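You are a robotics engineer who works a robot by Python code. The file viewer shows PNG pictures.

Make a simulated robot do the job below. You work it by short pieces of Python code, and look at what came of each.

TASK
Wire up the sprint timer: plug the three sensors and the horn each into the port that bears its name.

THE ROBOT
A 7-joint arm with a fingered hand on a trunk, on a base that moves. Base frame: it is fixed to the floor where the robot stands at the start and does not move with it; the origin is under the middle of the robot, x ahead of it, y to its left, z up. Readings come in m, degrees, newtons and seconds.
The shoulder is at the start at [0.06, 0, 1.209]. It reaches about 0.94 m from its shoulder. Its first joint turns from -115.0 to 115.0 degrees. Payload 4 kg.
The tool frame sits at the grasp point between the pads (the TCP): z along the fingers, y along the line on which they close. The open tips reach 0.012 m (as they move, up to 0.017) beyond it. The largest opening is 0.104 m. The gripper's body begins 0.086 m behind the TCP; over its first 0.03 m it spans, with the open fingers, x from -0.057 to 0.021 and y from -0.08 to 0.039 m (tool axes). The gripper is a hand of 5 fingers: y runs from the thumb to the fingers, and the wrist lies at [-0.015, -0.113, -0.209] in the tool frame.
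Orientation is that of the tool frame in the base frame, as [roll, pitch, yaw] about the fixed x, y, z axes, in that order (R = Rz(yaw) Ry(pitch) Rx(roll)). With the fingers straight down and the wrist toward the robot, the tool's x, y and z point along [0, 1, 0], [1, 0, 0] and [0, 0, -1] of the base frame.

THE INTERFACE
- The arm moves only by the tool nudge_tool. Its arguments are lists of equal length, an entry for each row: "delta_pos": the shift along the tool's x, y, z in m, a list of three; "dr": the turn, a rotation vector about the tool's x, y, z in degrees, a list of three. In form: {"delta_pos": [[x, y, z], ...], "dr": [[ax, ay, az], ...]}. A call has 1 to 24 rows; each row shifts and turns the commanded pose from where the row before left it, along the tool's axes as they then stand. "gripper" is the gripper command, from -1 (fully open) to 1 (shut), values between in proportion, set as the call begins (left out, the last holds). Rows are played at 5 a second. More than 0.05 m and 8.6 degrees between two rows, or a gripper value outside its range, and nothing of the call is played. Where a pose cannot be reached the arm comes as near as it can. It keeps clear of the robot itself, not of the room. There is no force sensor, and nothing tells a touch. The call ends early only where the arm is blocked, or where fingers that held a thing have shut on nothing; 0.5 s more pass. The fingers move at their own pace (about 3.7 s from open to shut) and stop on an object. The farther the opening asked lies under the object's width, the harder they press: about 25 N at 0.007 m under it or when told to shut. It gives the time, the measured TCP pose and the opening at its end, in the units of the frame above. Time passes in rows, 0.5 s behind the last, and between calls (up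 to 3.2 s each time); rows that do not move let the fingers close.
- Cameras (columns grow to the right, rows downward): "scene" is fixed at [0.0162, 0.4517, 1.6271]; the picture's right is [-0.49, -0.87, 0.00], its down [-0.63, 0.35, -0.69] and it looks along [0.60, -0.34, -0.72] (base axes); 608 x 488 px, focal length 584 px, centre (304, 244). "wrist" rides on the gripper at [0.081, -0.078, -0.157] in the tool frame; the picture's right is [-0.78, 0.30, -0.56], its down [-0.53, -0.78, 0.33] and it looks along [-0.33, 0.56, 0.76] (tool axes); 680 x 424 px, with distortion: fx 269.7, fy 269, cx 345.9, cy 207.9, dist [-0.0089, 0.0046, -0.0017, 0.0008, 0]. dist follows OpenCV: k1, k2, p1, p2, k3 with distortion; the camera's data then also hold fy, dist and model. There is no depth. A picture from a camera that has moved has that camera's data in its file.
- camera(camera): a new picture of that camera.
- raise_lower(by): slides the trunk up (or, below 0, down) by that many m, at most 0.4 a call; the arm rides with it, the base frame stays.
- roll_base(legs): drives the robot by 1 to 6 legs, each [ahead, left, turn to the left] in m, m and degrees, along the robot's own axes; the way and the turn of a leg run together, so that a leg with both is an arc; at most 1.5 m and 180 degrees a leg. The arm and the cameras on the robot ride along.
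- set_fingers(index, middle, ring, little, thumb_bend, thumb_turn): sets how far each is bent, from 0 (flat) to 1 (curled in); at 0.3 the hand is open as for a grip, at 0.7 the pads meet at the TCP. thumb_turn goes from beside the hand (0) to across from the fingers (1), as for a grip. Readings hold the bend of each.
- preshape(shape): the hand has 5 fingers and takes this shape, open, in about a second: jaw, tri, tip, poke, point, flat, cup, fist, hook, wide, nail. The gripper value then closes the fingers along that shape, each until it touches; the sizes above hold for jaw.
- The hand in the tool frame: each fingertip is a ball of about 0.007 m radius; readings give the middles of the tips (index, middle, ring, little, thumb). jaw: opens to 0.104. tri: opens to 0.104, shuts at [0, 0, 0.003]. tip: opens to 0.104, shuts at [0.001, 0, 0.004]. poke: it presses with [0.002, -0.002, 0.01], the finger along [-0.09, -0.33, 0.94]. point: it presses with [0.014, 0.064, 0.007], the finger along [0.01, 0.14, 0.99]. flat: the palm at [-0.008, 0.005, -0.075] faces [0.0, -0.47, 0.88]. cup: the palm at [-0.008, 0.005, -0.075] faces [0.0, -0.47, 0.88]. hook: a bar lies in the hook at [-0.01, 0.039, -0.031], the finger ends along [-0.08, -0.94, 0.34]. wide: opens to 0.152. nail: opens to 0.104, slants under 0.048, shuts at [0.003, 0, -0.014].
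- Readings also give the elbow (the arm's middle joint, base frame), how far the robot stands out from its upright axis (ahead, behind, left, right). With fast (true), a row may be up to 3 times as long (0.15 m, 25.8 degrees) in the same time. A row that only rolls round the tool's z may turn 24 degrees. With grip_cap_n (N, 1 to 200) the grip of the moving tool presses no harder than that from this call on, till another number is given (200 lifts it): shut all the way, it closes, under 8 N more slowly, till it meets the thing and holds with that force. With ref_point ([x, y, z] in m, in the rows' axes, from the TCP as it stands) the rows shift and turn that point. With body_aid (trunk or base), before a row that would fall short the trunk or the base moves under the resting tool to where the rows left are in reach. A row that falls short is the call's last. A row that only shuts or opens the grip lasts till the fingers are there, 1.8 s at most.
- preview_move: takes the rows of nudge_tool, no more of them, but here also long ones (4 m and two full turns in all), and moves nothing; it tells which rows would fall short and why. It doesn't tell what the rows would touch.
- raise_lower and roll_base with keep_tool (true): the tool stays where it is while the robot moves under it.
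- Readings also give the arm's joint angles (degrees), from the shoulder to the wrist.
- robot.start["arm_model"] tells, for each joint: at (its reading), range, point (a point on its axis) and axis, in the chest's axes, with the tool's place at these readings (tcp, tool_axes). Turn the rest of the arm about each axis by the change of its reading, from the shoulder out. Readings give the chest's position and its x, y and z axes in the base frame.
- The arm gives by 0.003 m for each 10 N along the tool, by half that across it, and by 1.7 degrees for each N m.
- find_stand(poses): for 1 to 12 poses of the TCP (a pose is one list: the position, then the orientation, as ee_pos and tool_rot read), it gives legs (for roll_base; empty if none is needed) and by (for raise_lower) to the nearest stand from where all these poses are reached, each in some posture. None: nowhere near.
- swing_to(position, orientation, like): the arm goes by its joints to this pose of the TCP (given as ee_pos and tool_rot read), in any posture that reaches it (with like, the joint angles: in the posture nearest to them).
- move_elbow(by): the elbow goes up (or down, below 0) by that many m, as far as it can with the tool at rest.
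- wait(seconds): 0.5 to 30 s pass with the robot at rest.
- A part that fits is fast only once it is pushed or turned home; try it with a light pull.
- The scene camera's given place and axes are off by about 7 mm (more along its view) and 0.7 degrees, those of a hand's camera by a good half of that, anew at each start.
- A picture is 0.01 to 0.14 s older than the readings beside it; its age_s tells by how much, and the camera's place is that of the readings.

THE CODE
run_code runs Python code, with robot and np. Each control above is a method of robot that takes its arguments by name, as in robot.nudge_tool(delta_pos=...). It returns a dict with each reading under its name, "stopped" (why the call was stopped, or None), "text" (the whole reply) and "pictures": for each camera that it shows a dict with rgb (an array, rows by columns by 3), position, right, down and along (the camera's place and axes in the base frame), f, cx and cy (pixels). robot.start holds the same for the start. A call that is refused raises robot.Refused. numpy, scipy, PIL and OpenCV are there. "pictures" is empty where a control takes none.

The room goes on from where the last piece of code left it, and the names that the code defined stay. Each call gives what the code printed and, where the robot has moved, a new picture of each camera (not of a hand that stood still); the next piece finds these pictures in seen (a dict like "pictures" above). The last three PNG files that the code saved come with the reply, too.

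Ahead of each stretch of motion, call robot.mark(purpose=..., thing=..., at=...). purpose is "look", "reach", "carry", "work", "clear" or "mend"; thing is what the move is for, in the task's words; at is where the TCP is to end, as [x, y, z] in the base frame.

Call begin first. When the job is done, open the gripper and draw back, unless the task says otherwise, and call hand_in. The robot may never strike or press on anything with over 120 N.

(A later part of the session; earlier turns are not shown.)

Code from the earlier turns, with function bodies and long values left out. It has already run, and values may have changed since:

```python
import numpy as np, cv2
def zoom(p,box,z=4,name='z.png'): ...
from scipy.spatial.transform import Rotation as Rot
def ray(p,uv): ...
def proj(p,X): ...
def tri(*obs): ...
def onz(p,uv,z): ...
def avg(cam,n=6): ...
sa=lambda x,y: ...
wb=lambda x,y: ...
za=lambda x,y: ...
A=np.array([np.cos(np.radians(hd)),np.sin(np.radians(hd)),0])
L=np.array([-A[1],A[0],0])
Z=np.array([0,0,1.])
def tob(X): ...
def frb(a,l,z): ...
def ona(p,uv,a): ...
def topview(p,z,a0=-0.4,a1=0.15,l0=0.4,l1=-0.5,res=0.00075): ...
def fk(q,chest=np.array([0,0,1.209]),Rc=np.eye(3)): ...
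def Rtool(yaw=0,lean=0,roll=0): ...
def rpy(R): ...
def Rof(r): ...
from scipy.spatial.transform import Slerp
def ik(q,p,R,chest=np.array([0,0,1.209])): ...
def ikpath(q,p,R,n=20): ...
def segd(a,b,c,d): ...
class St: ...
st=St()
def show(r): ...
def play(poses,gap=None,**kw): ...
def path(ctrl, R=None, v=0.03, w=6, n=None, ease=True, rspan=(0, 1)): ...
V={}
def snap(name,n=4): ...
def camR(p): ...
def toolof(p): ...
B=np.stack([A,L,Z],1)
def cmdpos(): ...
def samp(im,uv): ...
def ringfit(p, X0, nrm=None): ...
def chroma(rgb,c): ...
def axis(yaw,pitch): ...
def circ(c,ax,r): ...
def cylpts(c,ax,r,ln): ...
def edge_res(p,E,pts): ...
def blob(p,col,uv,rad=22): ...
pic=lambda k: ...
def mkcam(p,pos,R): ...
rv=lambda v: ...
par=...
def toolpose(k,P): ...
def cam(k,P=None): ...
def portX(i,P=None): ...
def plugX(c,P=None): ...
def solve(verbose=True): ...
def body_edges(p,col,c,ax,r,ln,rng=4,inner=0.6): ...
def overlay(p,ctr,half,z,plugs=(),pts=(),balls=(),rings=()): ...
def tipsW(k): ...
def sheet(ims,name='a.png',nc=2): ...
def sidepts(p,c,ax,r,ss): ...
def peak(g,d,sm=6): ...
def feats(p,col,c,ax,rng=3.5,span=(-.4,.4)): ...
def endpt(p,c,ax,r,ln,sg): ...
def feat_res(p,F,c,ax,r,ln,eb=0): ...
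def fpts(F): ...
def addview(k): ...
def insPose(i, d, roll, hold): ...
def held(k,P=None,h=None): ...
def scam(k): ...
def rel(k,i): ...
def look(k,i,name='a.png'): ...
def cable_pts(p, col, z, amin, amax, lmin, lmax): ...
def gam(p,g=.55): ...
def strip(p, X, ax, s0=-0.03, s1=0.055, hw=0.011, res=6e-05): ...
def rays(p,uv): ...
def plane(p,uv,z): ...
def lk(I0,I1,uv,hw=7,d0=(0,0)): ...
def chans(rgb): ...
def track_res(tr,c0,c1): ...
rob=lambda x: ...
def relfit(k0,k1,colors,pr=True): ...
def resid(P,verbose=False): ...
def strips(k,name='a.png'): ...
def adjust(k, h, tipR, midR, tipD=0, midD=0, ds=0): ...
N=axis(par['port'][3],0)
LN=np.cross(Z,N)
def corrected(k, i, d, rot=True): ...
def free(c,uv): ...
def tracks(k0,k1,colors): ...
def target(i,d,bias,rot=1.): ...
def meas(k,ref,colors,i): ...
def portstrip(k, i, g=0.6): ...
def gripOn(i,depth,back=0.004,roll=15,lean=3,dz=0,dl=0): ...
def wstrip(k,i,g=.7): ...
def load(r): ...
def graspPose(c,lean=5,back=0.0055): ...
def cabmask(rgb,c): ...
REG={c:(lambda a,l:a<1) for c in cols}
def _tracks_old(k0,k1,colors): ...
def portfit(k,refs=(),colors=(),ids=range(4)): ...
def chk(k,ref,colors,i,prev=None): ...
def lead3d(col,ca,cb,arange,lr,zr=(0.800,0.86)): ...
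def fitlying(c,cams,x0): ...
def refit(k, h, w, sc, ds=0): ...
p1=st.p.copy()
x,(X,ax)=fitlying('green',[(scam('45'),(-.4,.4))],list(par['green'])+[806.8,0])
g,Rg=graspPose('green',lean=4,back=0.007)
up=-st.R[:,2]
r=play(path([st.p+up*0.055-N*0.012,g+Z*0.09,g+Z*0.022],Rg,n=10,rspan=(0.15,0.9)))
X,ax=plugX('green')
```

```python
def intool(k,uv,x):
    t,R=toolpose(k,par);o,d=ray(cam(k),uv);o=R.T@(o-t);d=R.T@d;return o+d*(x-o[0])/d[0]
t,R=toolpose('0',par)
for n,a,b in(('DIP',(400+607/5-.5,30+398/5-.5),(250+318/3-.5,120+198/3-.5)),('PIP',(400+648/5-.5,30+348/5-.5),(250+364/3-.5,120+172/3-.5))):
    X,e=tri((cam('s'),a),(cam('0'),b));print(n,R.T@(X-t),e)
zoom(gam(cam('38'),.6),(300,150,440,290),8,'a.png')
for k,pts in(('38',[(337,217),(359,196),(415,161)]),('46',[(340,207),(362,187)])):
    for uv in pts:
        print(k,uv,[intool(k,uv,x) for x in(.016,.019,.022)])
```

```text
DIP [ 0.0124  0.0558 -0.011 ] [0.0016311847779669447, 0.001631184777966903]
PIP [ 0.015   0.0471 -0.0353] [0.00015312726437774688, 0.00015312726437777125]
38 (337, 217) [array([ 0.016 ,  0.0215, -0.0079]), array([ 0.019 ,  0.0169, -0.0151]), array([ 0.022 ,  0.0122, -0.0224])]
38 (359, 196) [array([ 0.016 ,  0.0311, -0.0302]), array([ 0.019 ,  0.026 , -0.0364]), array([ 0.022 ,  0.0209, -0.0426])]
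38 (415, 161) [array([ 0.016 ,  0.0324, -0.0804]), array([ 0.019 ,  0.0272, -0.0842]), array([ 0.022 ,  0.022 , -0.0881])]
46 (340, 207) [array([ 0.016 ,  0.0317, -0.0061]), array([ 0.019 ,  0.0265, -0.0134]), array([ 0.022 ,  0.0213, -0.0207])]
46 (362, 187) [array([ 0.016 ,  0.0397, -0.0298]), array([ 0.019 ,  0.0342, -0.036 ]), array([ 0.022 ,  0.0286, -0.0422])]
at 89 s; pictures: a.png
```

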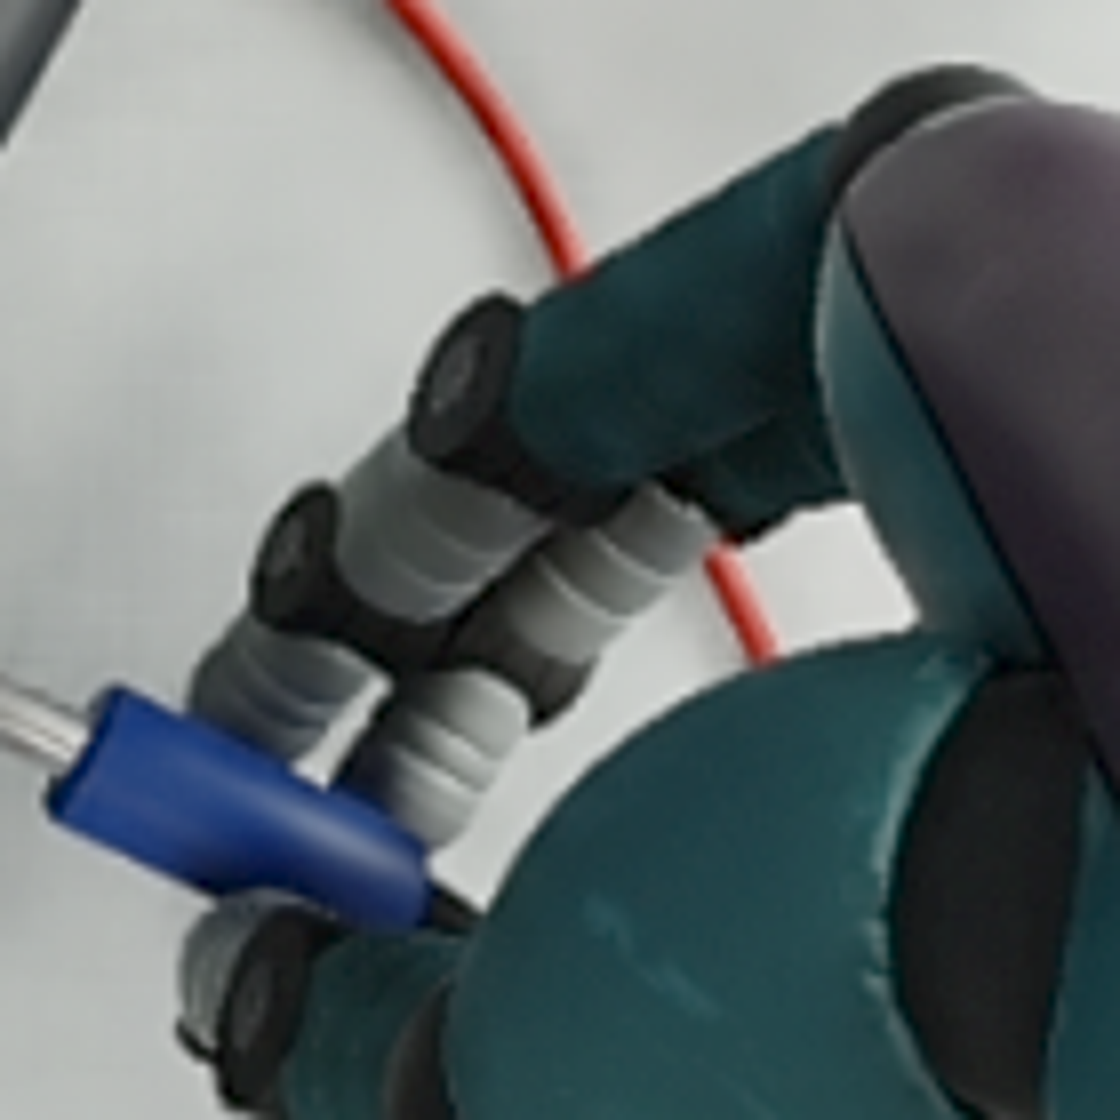

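```python
g,Rg=graspPose('green',lean=4,back=0.0065);g2=g-L*0.0007;g2[2]=0.8087
r=play(path([g2],Rg,n=4),gap=0.021)
r=play([(st.p,st.R)],gap=0,grip_cap_n=10)
snap('47');addview('47');relfit('46','47',['green','red'])
t,R=toolpose('47',par);X,ax=plugX('green');print(tob(t))
hold=dict(c=R.T@(X-t),ax=R.T@ax);print(hold)
sheet([strip(gam(cam(k),.7),X,ax,hw=.009) for k in('46','47')],'a.png',1)
lead3d('blue',cam('46'),scam('45'),np.arange(-.06,-.15,-.015),(-.09,.02))
```

```text
t 89.9 stop None bench [-0.1747 -0.0576  0.8119] err mm [ 0.  -1.   3.2] rot err [ 0.   -0.    0.02] gap 0.0222
 q [-62.2, 90.3, -57.6, 83.1, 42.2, 38.6, 82.8] elbow [-0.4345  0.2461  1.206 ] chest [0.0011, 0.0018, 1.2086] bend [0.62, 0.64, 0.95, 0.96, 0.61, 1.0]
 tips [[0.009, 0.0181, 0.0041], [-0.0088, 0.0158, 0.0038], [-0.0251, -0.0068, -0.0548], [-0.0357, -0.0079, -0.0621], [0.0, -0.0185, 0.0031]]
t 91.5 stop None bench [-0.1742 -0.0578  0.8118] err mm [ 0.5 -1.2  3.1] rot err [-0.1  -0.1   0.01] gap 0.0113
 q [-62.2, 90.3, -57.7, 83.1, 42.2, 38.5, 82.9] elbow [-0.4345  0.2461  1.206 ] chest [0.0012, 0.0018, 1.2086] bend [0.67, 0.67, 0.99, 1.0, 0.65, 1.0]
 tips [[0.009, 0.011, 0.0038], [-0.0084, 0.0123, 0.003], [-0.0251, -0.0068, -0.062], [-0.0359, -0.007, -0.0661], [-0.0003, -0.0131, 0.002]]
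46 47 n 24 31 rms 0.09 0.1 d [ 0.19  0.64 -0.79] [-0.   -0.01 -0.03] sd [0.13 0.13 0.18 0.03 0.03 0.01]
[-0.174  -0.0572  0.811 ]
{'c': array([ 0.0058, -0.0012,  0.0047]), 'ax': array([ 0.9974, -0.0003,  0.0716])}
blue [-0.06   -0.0785  0.8335] 8011
blue [-0.075  -0.064   0.8535] 7618
blue [-0.09   -0.0685  0.8315] 7745
blue [-0.105  -0.057   0.8335] 8420
blue [-0.12   -0.0345  0.8285] 7245
blue [-0.135   0.      0.8215] 7533
at 92 s; pictures: scene, wrist, a.png
```

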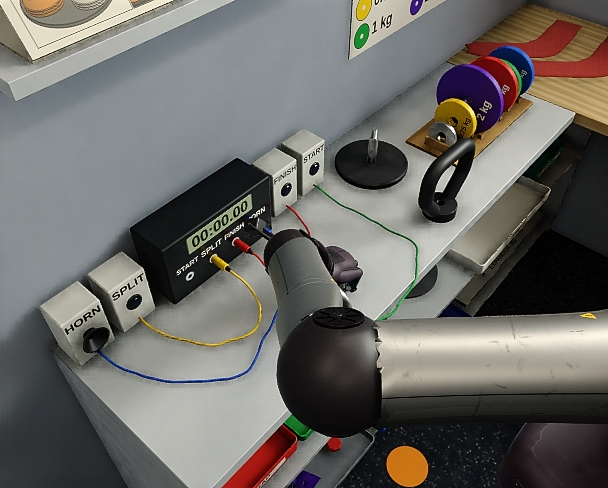

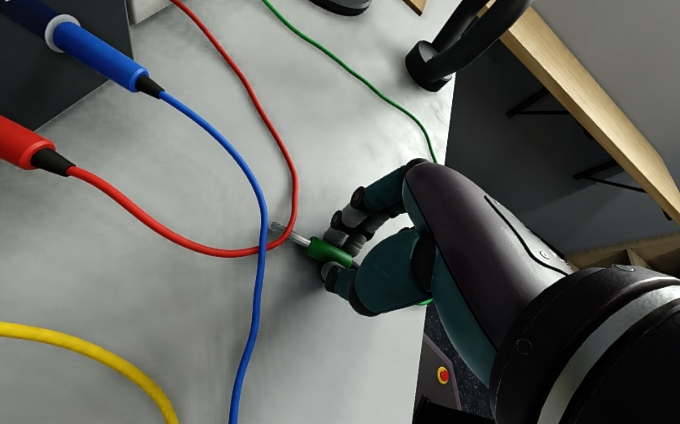

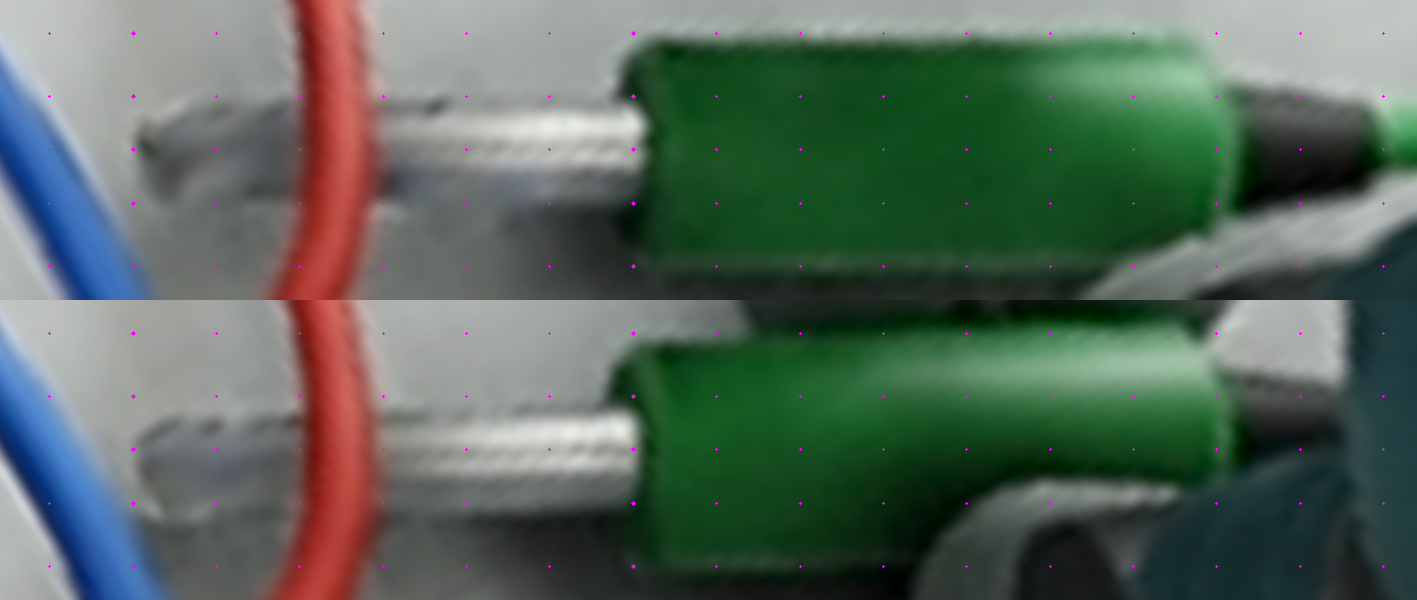

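```python
lying=[]
hold=adjust('47',hold,-1.2,0.2,0,0,0);print(hold)
p,R=insPose(0,0.036,25,hold);print(tob(p))
robot.mark(purpose='carry',thing='plug of the START sensor',at=list(p))
s0=st.p.copy();pre=[(s0+Z*0.005-A*0.002,st.R),(s0+Z*0.007-A*0.011,st.R),(s0+Z*0.010-A*0.021,st.R)]
st.p=pre[-1][0]
poses=pre+path([s0-A*0.035+Z*0.06,frb(-0.19,-0.02,0.90),frb(-0.14,0.095,0.89),p-A*0.025+Z*0.003,p],R,n=14,rspan=(0.2,0.9));st.p=s0
print(np.array([tob(q) for q,_ in poses]))
r=play(poses)
snap('48',8);addview('48')
portfit('48',[],[],[0]);rel('48',0);strips('48')
```

```text
{'c': array([ 0.0058, -0.0011,  0.0046]), 'ax': array([ 0.9961, -0.0274,  0.0838])}
[-0.0822  0.0887  0.8482]
[[-0.1767 -0.0566  0.8137]
 [-0.1857 -0.0566  0.8157]
 [-0.1957 -0.0566  0.8187]
 [-0.1978 -0.0562  0.8274]
 [-0.1993 -0.0534  0.8396]
 [-0.1985 -0.046   0.8534]
 [-0.1941 -0.0331  0.8655]
 [-0.1868 -0.0164  0.874 ]
 [-0.1773  0.0023  0.8788]
 [-0.1664  0.0214  0.8804]
 [-0.1544  0.0398  0.8792]
 [-0.1416  0.0567  0.8757]
 [-0.1283  0.0708  0.8701]
 [-0.1149  0.0811  0.8631]
 [-0.1021  0.0869  0.856 ]
 [-0.0908  0.0887  0.8506]
 [-0.0822  0.0887  0.8482]]
t 95.5 stop None bench [-0.0818  0.0872  0.849 ] err mm [ 0.4 -1.5  0.8] rot err [-0.03  0.2   0.23] gap 0.0112
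 q [-53.1, 81.7, -50.5, 62.5, 48.3, 54.5, 81.7] elbow [-0.4009  0.2003  1.2579] chest [0.0022, 0.0026, 1.2085] bend [0.67, 0.67, 1.0, 1.0, 0.65, 1.0]
 tips [[0.009, 0.011, 0.0038], [-0.0084, 0.0123, 0.003], [-0.0258, -0.0048, -0.0662], [-0.037, -0.006, -0.0699], [-0.0003, -0.0131, 0.002]]
d [0.9  0.37 0.1 ] [ 0.   -0.    0.01] sd [0.18 0.23 0.8  0.12 0.12 0.12]
 ring 0 [-0.06 -0.01]
48 tip-port mm (a,l,z) [-34.72  -0.92   0.68] yaw,pitch [ 0.24 -0.19]
at 96 s; pictures: scene, wrist, b.png, a.png
```

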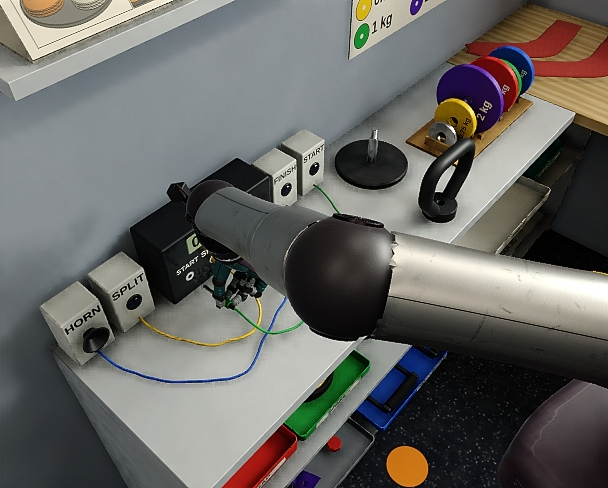

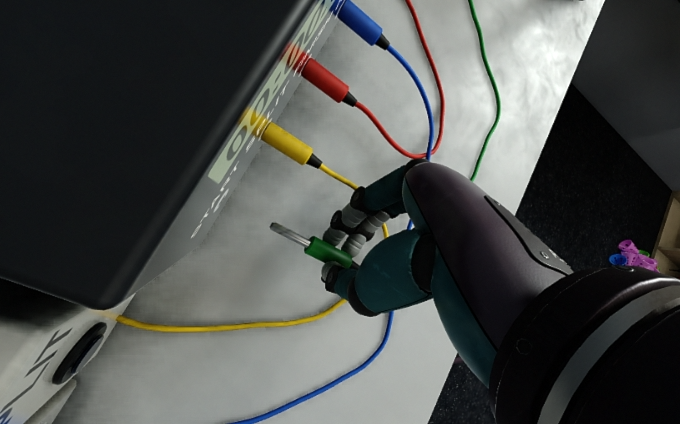

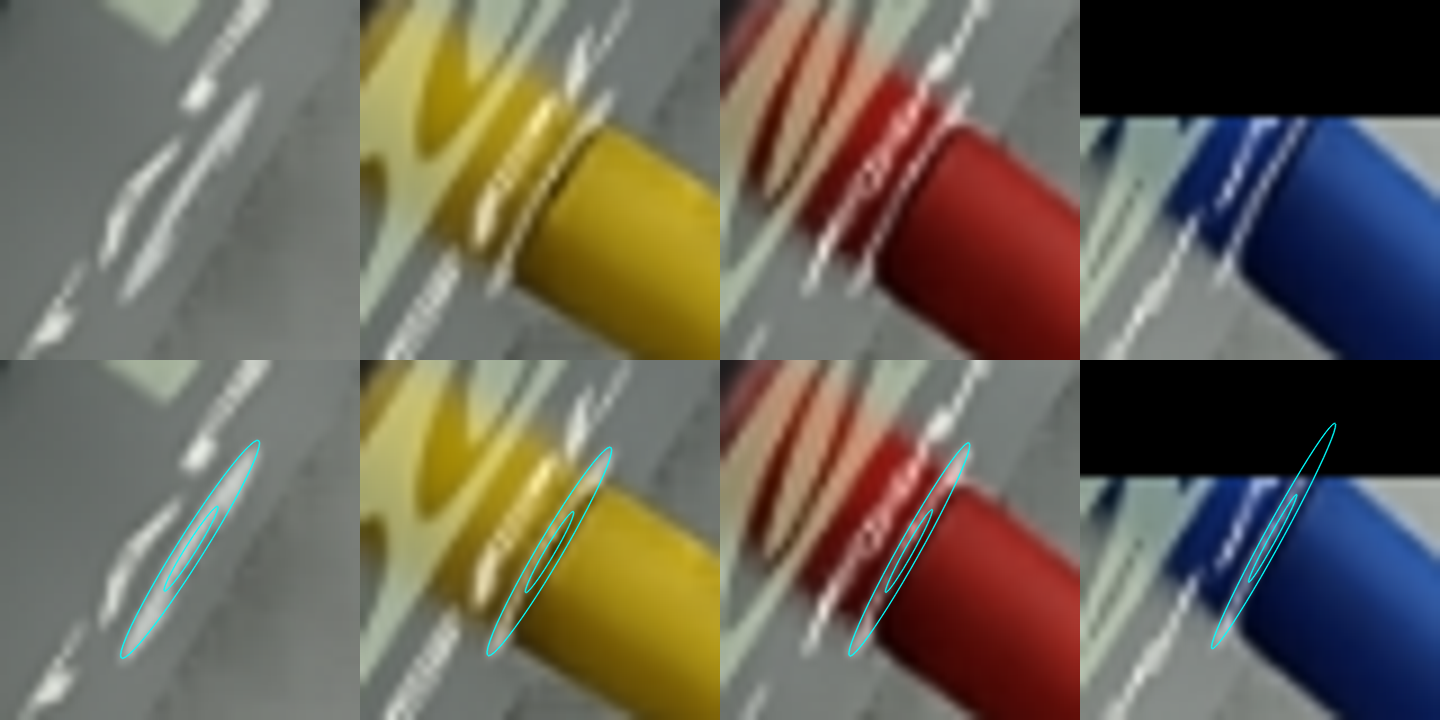

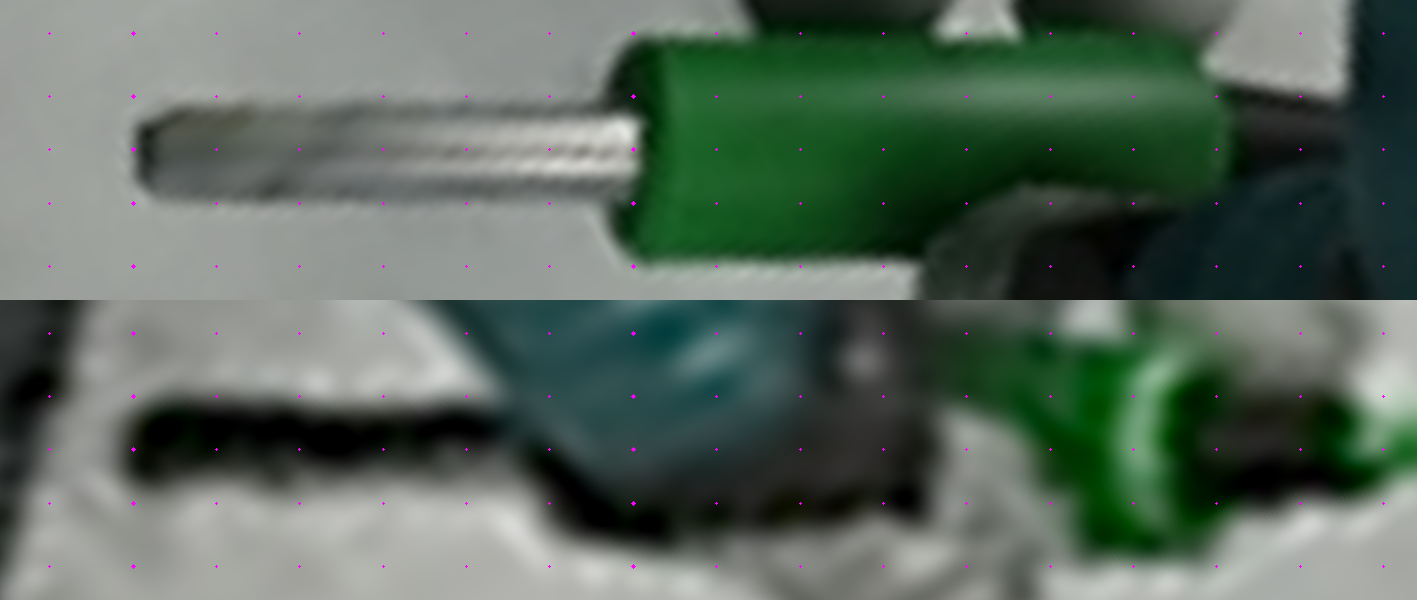

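```python
hold=adjust('48',hold,-0.15,0.05,-0.3,-0.1,-0.1)
p,R=insPose(0,0.003,17,hold);p=p-B@np.array([0.8,-0.6,0.5])/1000;print((p-st.p)@B*1000)
robot.mark(purpose='carry',thing='plug of the START sensor',at=list(p))
Rm=Slerp([0,1],Rot.from_matrix([st.R,R]))
r=play([(p-N*d,Rm(u).as_matrix()) for d,u in((0.027,.3),(0.019,.7),(0.012,1),(0.0065,1),(0.0025,1),(0,1))])
REG['blue']=lambda a,l:l>0.12;REG['yellow']=lambda a,l:(l>0.12)&(a<-0.02)
meas('49','48',['yellow','blue','red'],0);
```

```text
[32.2686  1.2832 -0.2604]
t 97.1 stop None bench [-0.0486  0.0885  0.8481] err mm [ 1.4 -1.5  0.1] rot err [-0.12  0.13  0.05] gap 0.0114
 q [-52.3, 88.0, -56.0, 49.1, 42.5, 61.5, 92.6] elbow [-0.3983  0.1995  1.2193] chest [0.0023, 0.0027, 1.2085] bend [0.67, 0.67, 1.0, 1.0, 0.65, 1.0]
 tips [[0.009, 0.011, 0.0038], [-0.0084, 0.0123, 0.003], [-0.0258, -0.0048, -0.0662], [-0.037, -0.006, -0.0699], [-0.0003, -0.0131, 0.002]]
48 49 n 26 31 rms 0.08 0.07 d [-0.4   1.46 -0.28] [-0.   -0.07  0.07] sd [0.21 0.12 0.21 0.04 0.03 0.02]
49 tip-port mm (a,l,z) [-2.81  0.68 -0.72] yaw,pitch [ 0.12 -0.06]
true-cmd [ 1.   -0.02 -0.16]
at 97 s; pictures: scene, wrist, a.png
```

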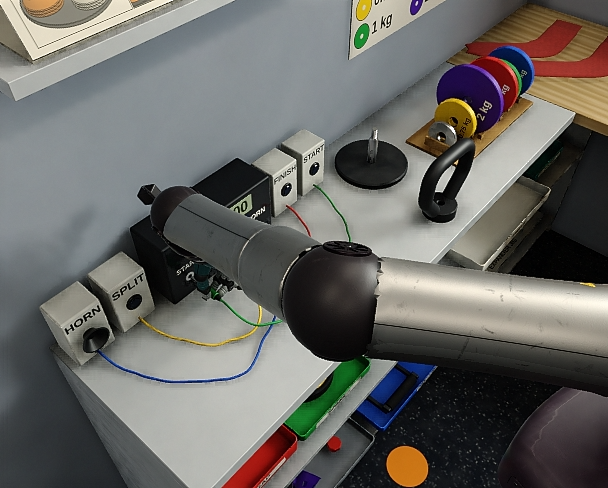

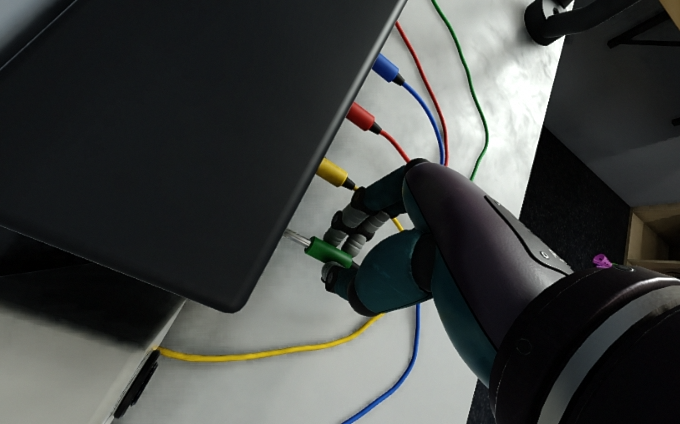

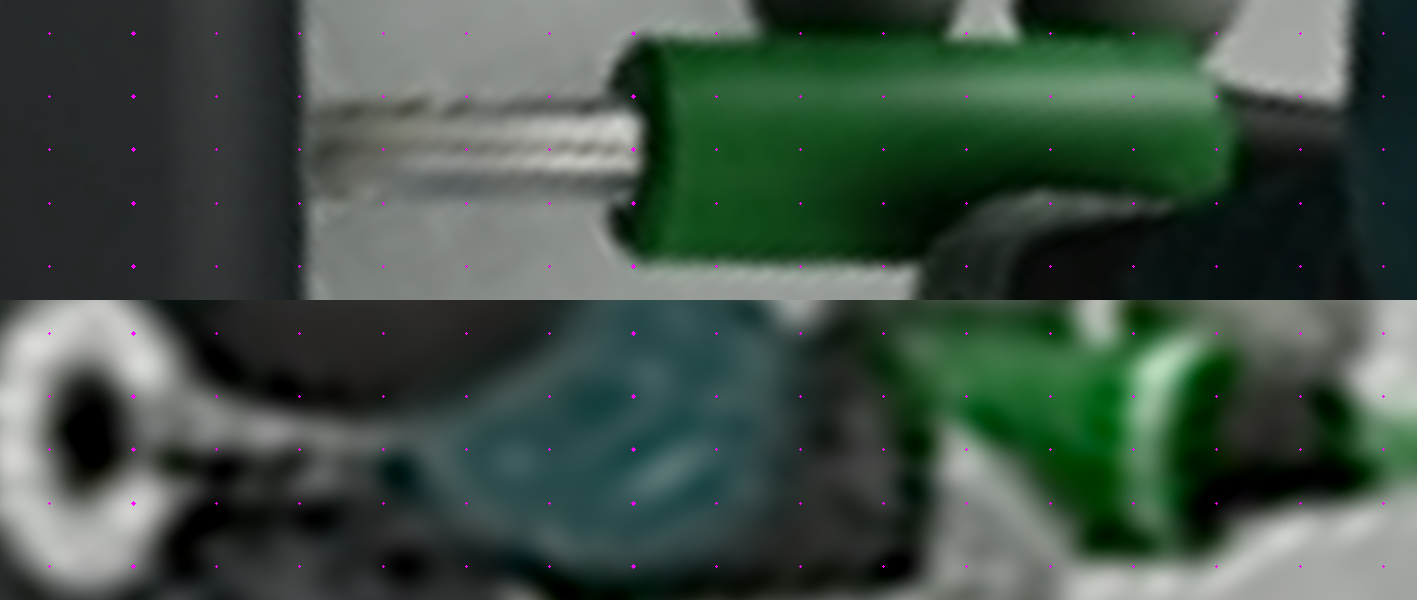

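```python
p1=st.p-LN*0.0003+Z*0.0002
robot.mark(purpose='work',thing='plug of the START sensor into the START port',at=list(p1+N*0.034))
r=play([(p1+N*d,st.R) for d in(0.001,0.0025,0.0045,0.007)]);print('load',load(r),load(V['49']['r']))
e=meas('50','49',['yellow','blue','red'],0)
```

```text
t 98.2 stop None bench [-0.0412  0.09    0.8477] err mm [ 1.7  0.3 -0.5] rot err [-0.02  0.03  0.06] gap 0.0114
 q [-51.0, 88.6, -56.1, 46.3, 42.2, 62.6, 93.3] elbow [-0.3889  0.19    1.2158] chest [0.0023, 0.0027, 1.2085] bend [0.67, 0.67, 1.0, 1.0, 0.65, 1.0]
 tips [[0.009, 0.011, 0.0038], [-0.0084, 0.0123, 0.003], [-0.0258, -0.0048, -0.0662], [-0.037, -0.006, -0.0699], [-0.0003, -0.0131, 0.002]]
load [-0.3  2.2] [-0.3  2.2]
49 50 n 22 36 rms 0.07 0.06 d [ 0.23 -0.95  0.82] [-0.09 -0.02  0.06] sd [0.19 0.1  0.18 0.01 0.03 0.04]
50 tip-port mm (a,l,z) [ 5.17 -0.28  0.04] yaw,pitch [ 0.12 -0.  ]
true-cmd [ 1.97 -0.68  0.34]
at 98 s; pictures: scene, wrist, a.png
```

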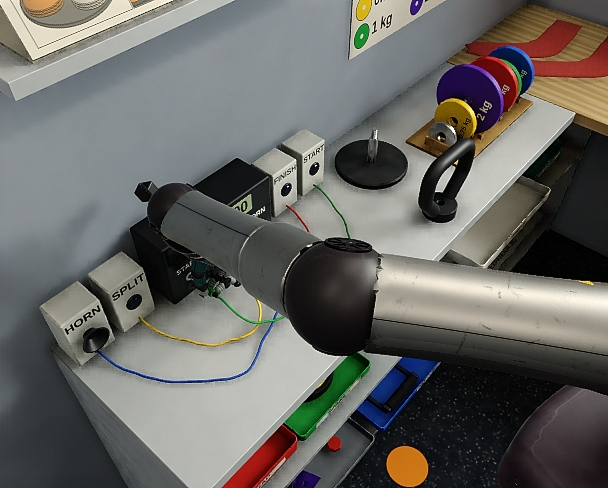

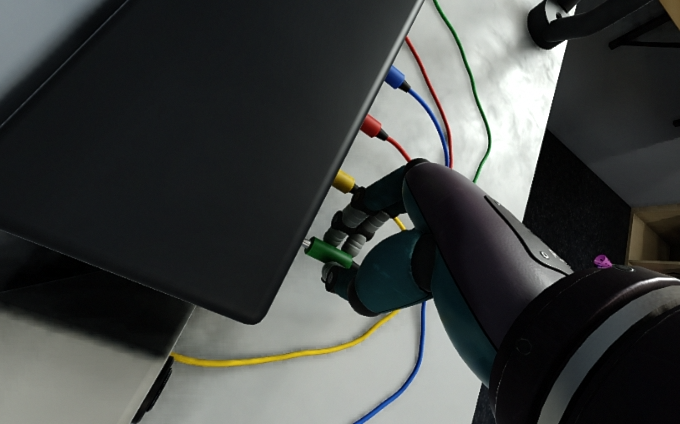

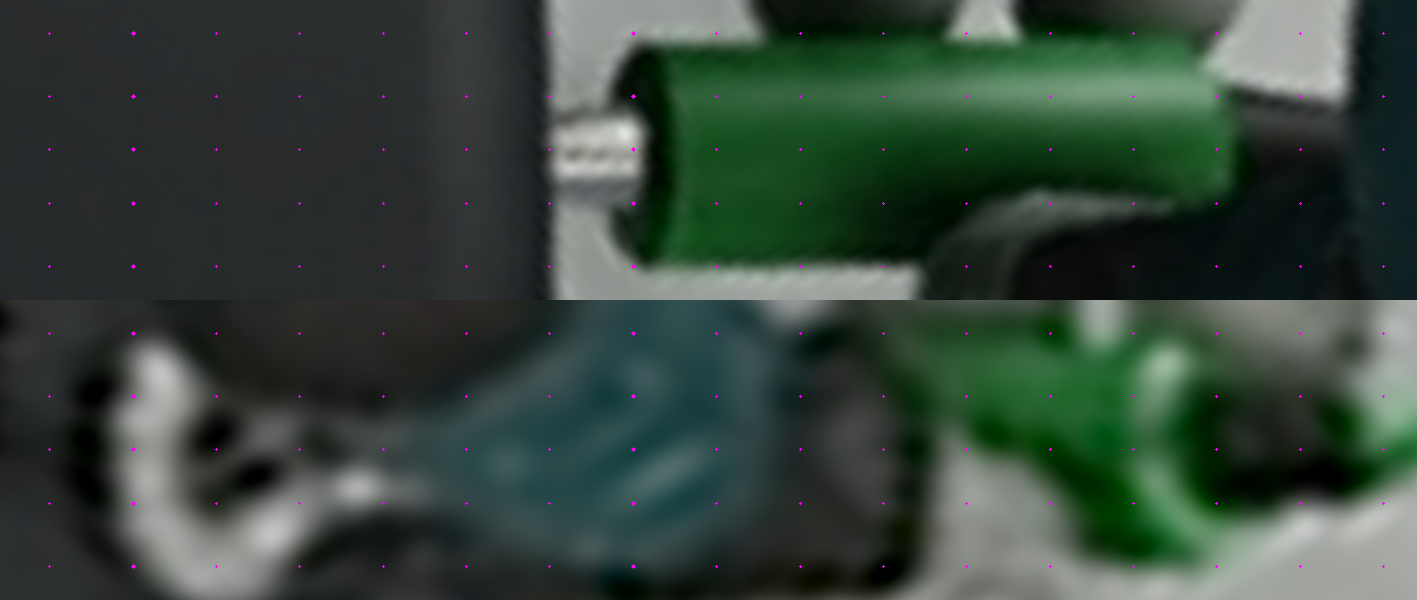

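```python
p1=st.p+LN*0.0005
r=play([(p1+N*d,st.R) for d in(0.002,0.005,0.008,0.011,0.014)]);print('load',load(r))
e=meas('51','50',['yellow','red'],0)
sheet([portstrip('51',0),wstrip('51',0)],'b.png',1)
```

```text
t 99.6 stop None bench [-0.029   0.0896  0.8476] err mm [-0.1 -0.7 -0.6] rot err [-0.11  0.23  0.05] gap 0.0114
 q [-48.5, 90.2, -56.5, 40.5, 41.5, 65.2, 95.2] elbow [-0.3838  0.1749  1.2075] chest [0.0022, 0.0031, 1.2076] bend [0.68, 0.68, 1.0, 1.0, 0.66, 1.0]
 tips [[0.0087, 0.0098, 0.0029], [-0.0087, 0.0112, 0.003], [-0.0258, -0.0048, -0.0662], [-0.037, -0.006, -0.0699], [-0.0012, -0.0121, 0.0034]]
load [-4.7  1.7]
50 51 n 9 38 rms 0.06 0.05 d [0.12 0.03 0.97] [-0.06  0.02  0.03] sd [0.23 0.15 0.21 0.02 0.05 0.03]
51 tip-port mm (a,l,z) [17.24  0.21 -0.15] yaw,pitch [ 0.08 -0.25]
true-cmd [ 0.06 -0.65  0.39]
at 100 s; pictures: scene, wrist, a.png, b.png
```

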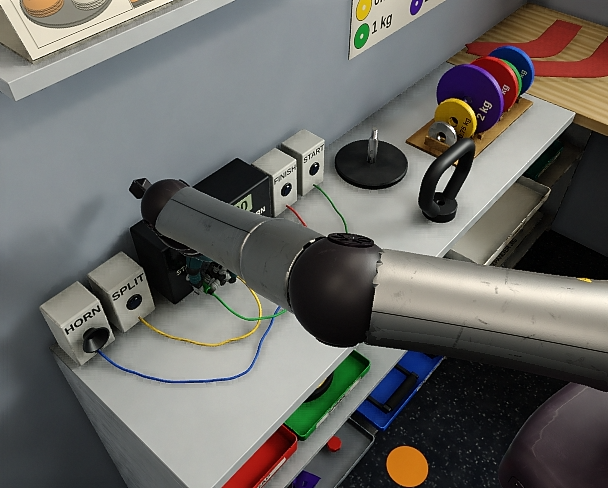

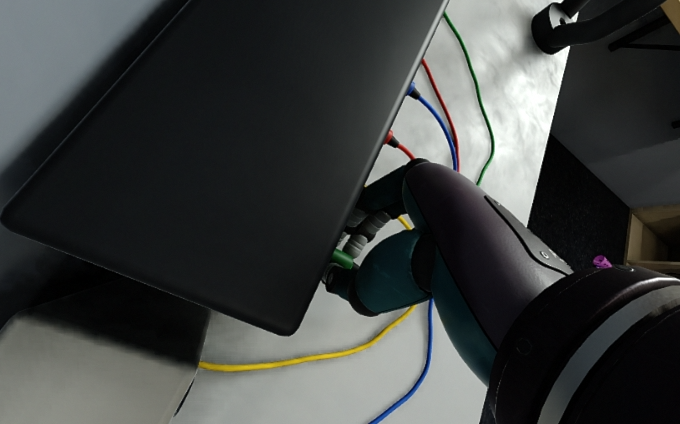

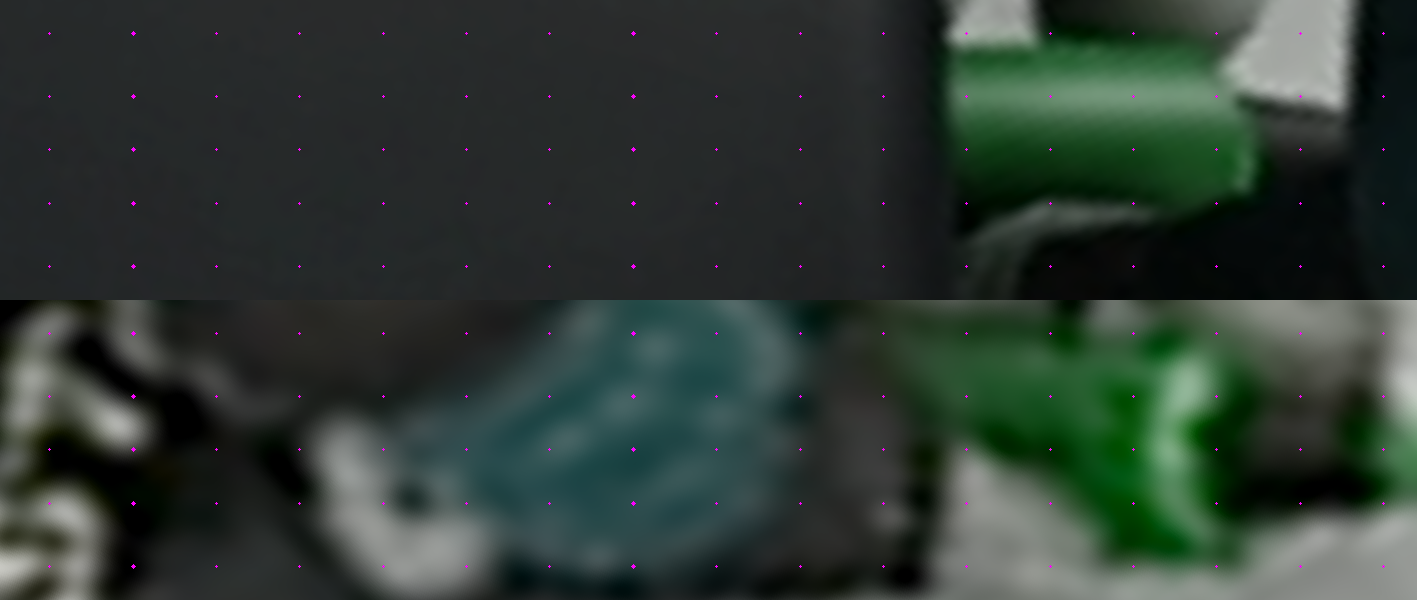

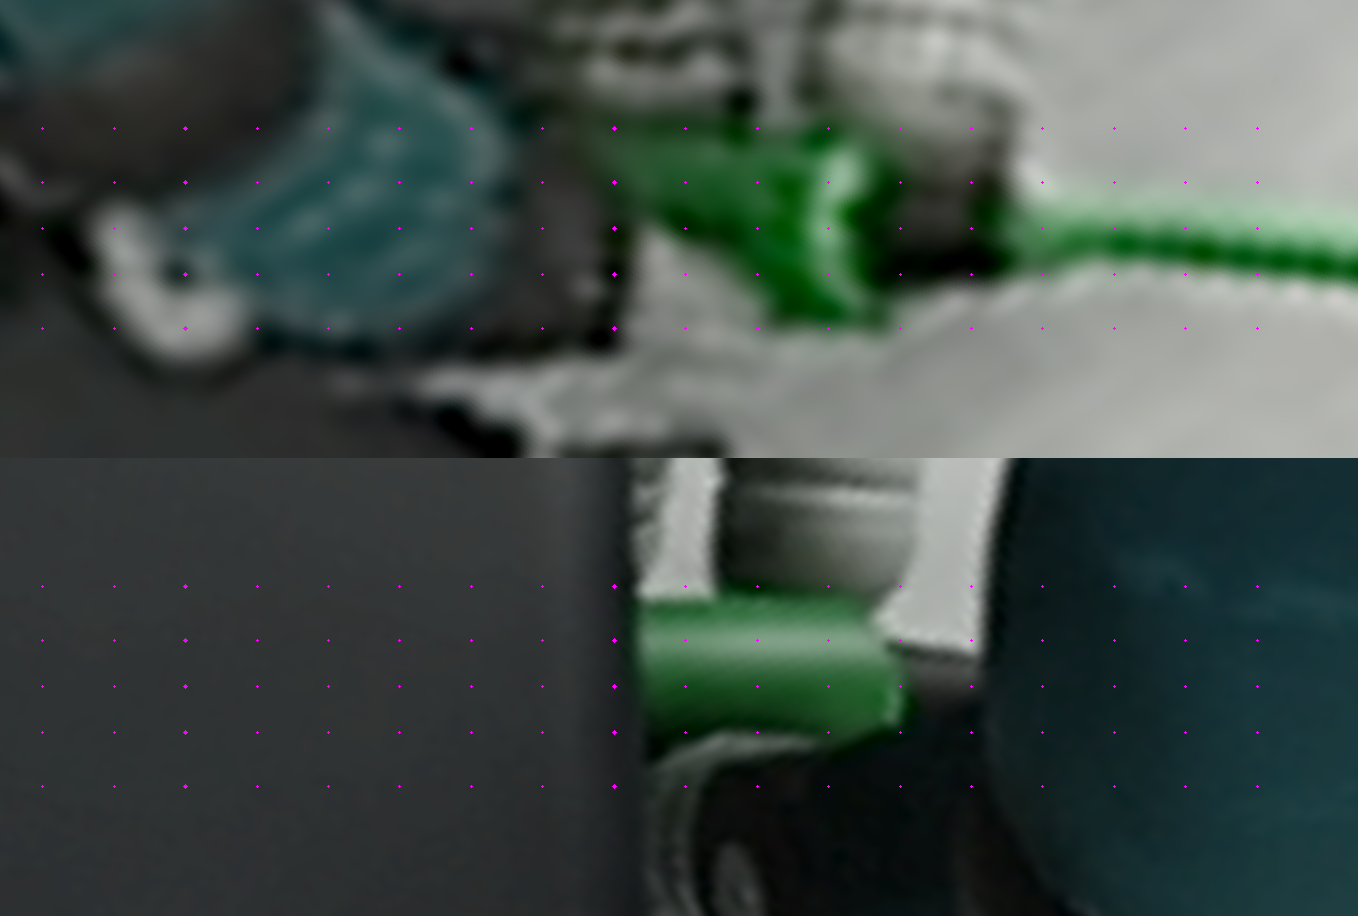

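```python
p1=st.p-Z*0.0007-LN*0.0002
r=play([(p1+N*d,st.R) for d in(0.001,0.003,0.005)],gap=0,grip_cap_n=200);print('load',load(r))
if r['finger_gap']<0.0103:
    r=play([(p1+N*d,st.R) for d in(0.0085,0.012,0.0155,0.0185,0.0205,0.022)]);print('load',load(r))
chk('52','51',['yellow','red'],0,'51')
```

```text
t 100.6 stop None bench [-0.0265  0.0889  0.849 ] err mm [-2.5 -1.2  1.5] rot err [-0.21  0.34 -0.06] gap 0.0087
 q [-47.5, 90.7, -56.6, 38.5, 41.2, 66.2, 95.8] elbow [-0.3821  0.1722  1.204 ] chest [-0.0, 0.0025, 1.2098] bend [0.69, 0.69, 1.0, 1.0, 0.66, 1.0]
 tips [[0.0091, 0.0088, 0.0027], [-0.01, 0.0099, 0.0038], [-0.0249, -0.0038, -0.0649], [-0.037, -0.006, -0.0699], [-0.0015, -0.0116, 0.0013]]
load [-13.6   0.7]
t 102.3 stop None bench [-0.0132  0.0887  0.8486] err mm [-6.2 -1.4  1.1] rot err [-0.28  0.84 -0.36] gap 0.0083
 q [-43.1, 93.2, -57.1, 28.6, 40.3, 70.9, 98.9] elbow [-0.3693  0.149   1.1909] chest [-0.001, 0.0006, 1.2095] bend [0.7, 0.69, 1.0, 1.0, 0.66, 1.0]
 tips [[0.0054, 0.0094, 0.0019], [-0.0078, 0.0105, 0.0032], [-0.0249, -0.0038, -0.0649], [-0.037, -0.006, -0.0699], [-0.0111, -0.0103, 0.0015]]
load [-28.8  -0.2]
51 52 n 6 23 rms 0.07 0.12 d [1.15 0.34 0.74] [-0.01 -0.04  0.06] sd [0.32 0.22 0.26 0.03 0.06 0.05]
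52 [-5.05 -1.11  1.86] [-18.9246  -2.5453   4.4643]
at 102 s; pictures: scene, wrist, a.png
```

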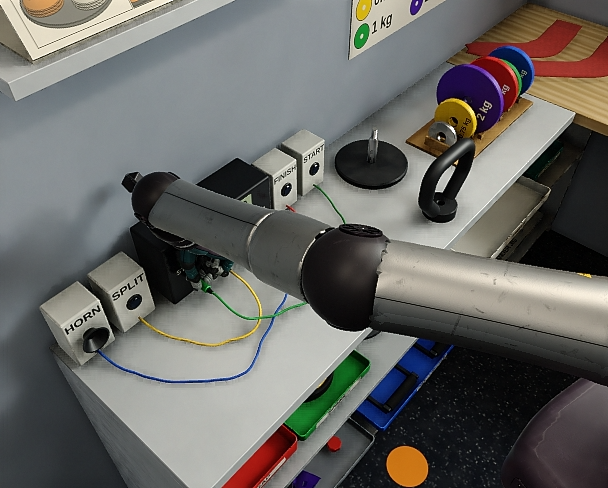

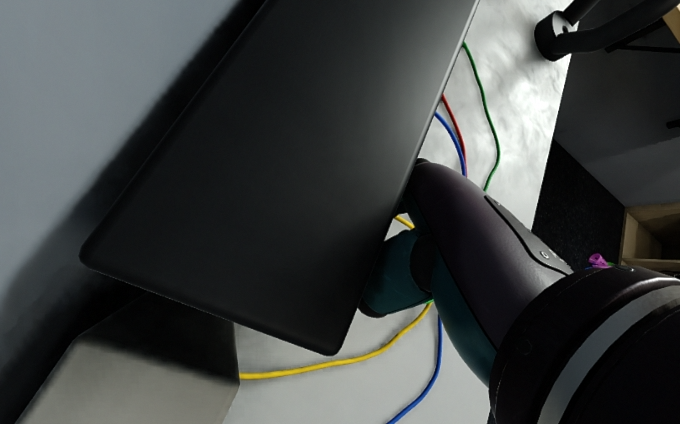

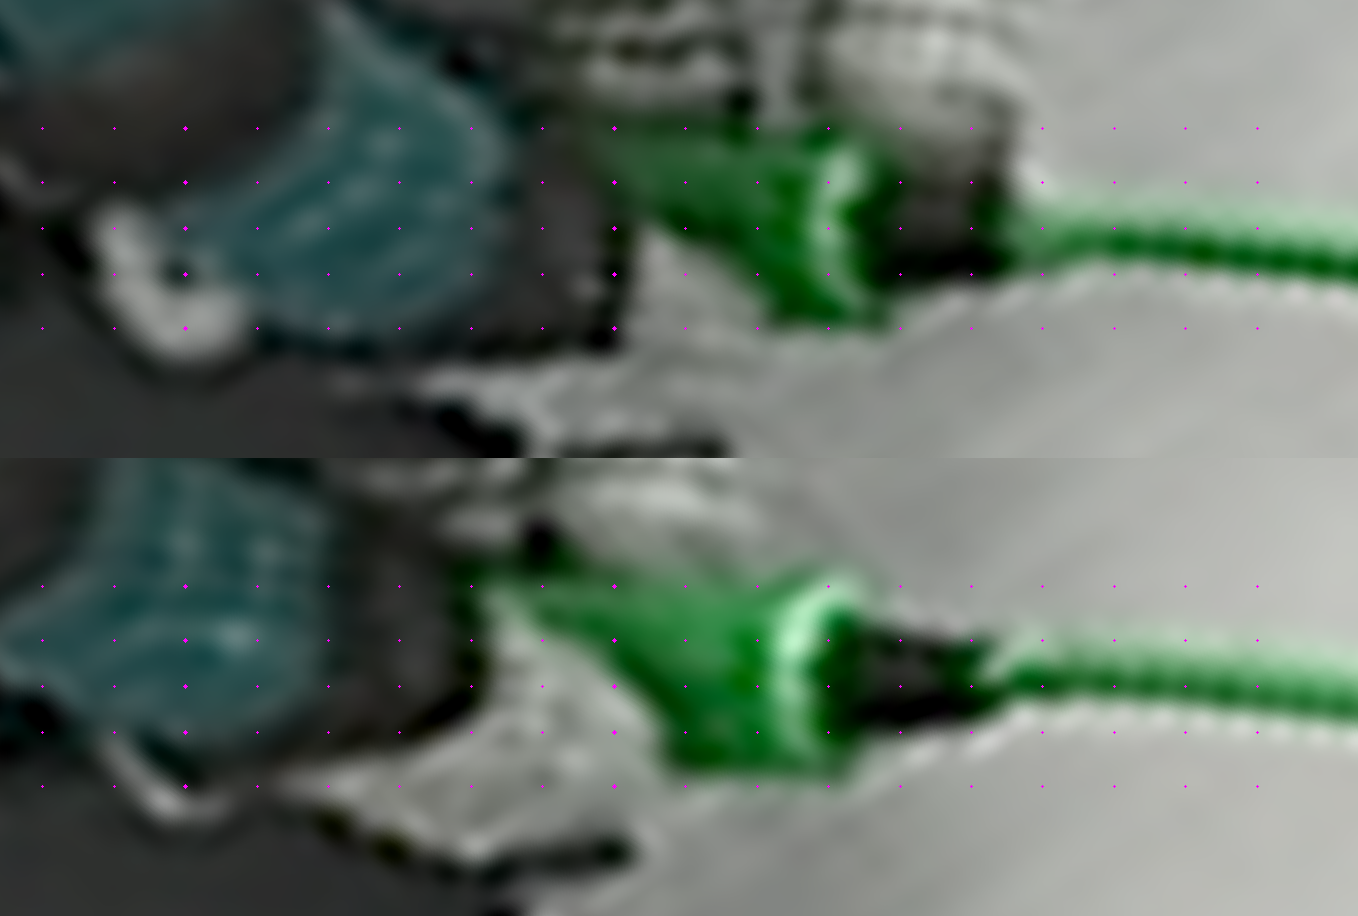

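```python
p,R=gripOn(0,0.018,back=0.009,roll=15,lean=4,dz=-0.001,dl=0.0);print((p-st.p)@B*1000)
robot.mark(purpose='mend',thing='plug of the START sensor',at=list(p))
q0=st.p-N*0.006;s0=st.p.copy();st.p=q0;poses=[(q0,st.R)]*3+path([p],R,n=4);st.p=s0
r=play(poses,gap=0.020)
snap('53',6);addview('53');relfit('51','53',['yellow','red']);print((toolpose('53',par)[0]-portX(0))@B*1000,(toolpose('53',par)[0]-st.p)@B*1000,load(r))
sheet([portstrip('53',0),wstrip('53',0)],'a.png',1)
```

```text
[-24.3304   0.5202  -0.7113]
t 104.2 stop None bench [-0.0285  0.0902  0.847 ] err mm [ 2.8 -0.4  0.2] rot err [ 0.07  0.06 -0.18] gap 0.0193
 q [-49.7, 91.5, -59.1, 40.4, 42.8, 65.1, 94.3] elbow [-0.3863  0.1852  1.2023] chest [0.0029, 0.0027, 1.2105] bend [0.62, 0.63, 0.96, 0.97, 0.62, 1.0]
 tips [[0.0084, 0.0175, 0.0042], [-0.0095, 0.0174, 0.0039], [-0.0247, -0.0062, -0.0563], [-0.0372, -0.0089, -0.0629], [-0.0004, -0.0176, 0.0025]]
51 53 n 9 21 rms 0.08 0.09 d [-0.28  0.71  0.41] [ 0.05 -0.05 -0.03] sd [0.29 0.17 0.32 0.05 0.03 0.06]
[-35.6539  -0.6496   2.5346] [2.5522 0.2678 0.6439] [-0.3  2.2]
at 104 s; pictures: scene, wrist, a.png
```

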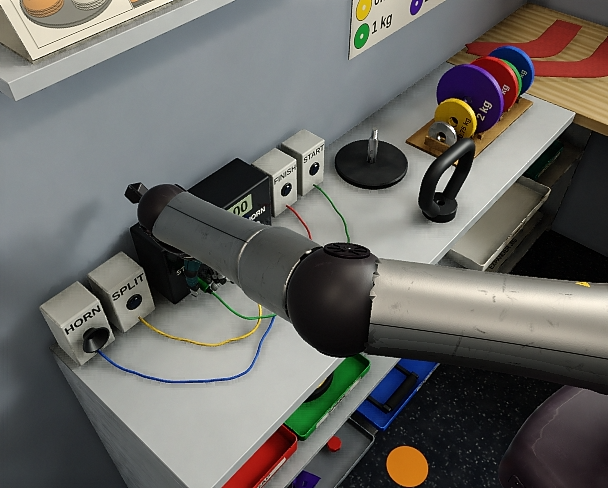

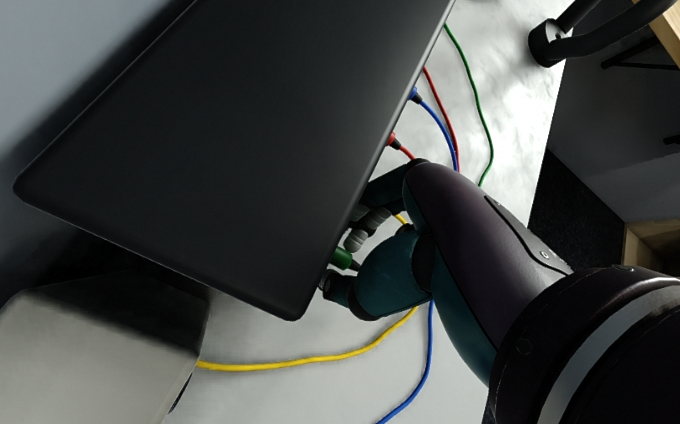

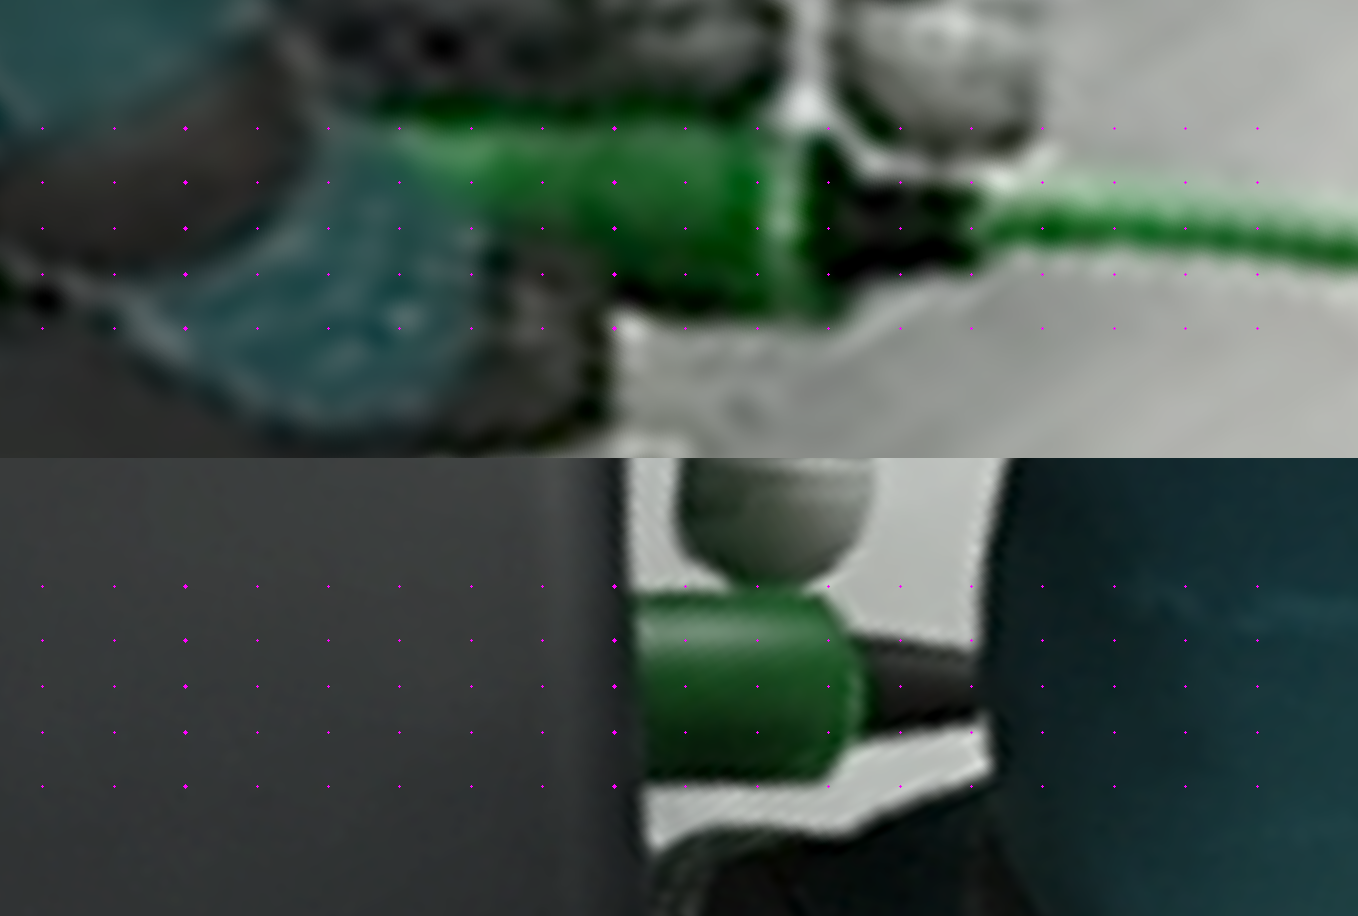

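```python
p1=st.p-LN*0.0001+N*0.001
robot.mark(purpose='work',thing='plug of the START sensor into the START port',at=list(p1+N*0.02))
r=play([(p1,st.R)]*5+[(p1+N*d,st.R) for d in(0.002,0.0045,0.007)],gap=0);print('load',load(r))
if load(r)[0]>-8:
    r=play([(p1+N*d,st.R) for d in(0.0105,0.014,0.017,0.0195,0.021)]);print('load',load(r))
chk('54','53',['yellow','red'],0,'53')
```

```text
t 106.4 stop None bench [-0.0251  0.0914  0.8466] err mm [-1.8  0.7 -0.2] rot err [-0.02  0.56 -0.39] gap 0.0066
 q [-48.0, 92.3, -59.2, 37.1, 42.3, 66.9, 95.4] elbow [-0.3826  0.1752  1.2   ] chest [0.0006, 0.0009, 1.2107] bend [0.67, 0.67, 1.0, 1.0, 0.66, 1.0]
 tips [[0.0077, 0.01, 0.0034], [-0.0071, 0.0111, 0.0042], [-0.0253, -0.0051, -0.0651], [-0.037, -0.0055, -0.071], [-0.0013, -0.0122, 0.002]]
load [-15.1   2.3]
53 54 n 8 28 rms 0.03 0.06 d [ 0.17 -1.26  0.66] [ 0.16 -0.15 -0.09] sd [0.24 0.14 0.19 0.02 0.06 0.06]
54 [-1.62 -0.51  0.49] [-31.8272  -1.5022   2.3847]
at 106 s; pictures: scene, wrist, a.png
```

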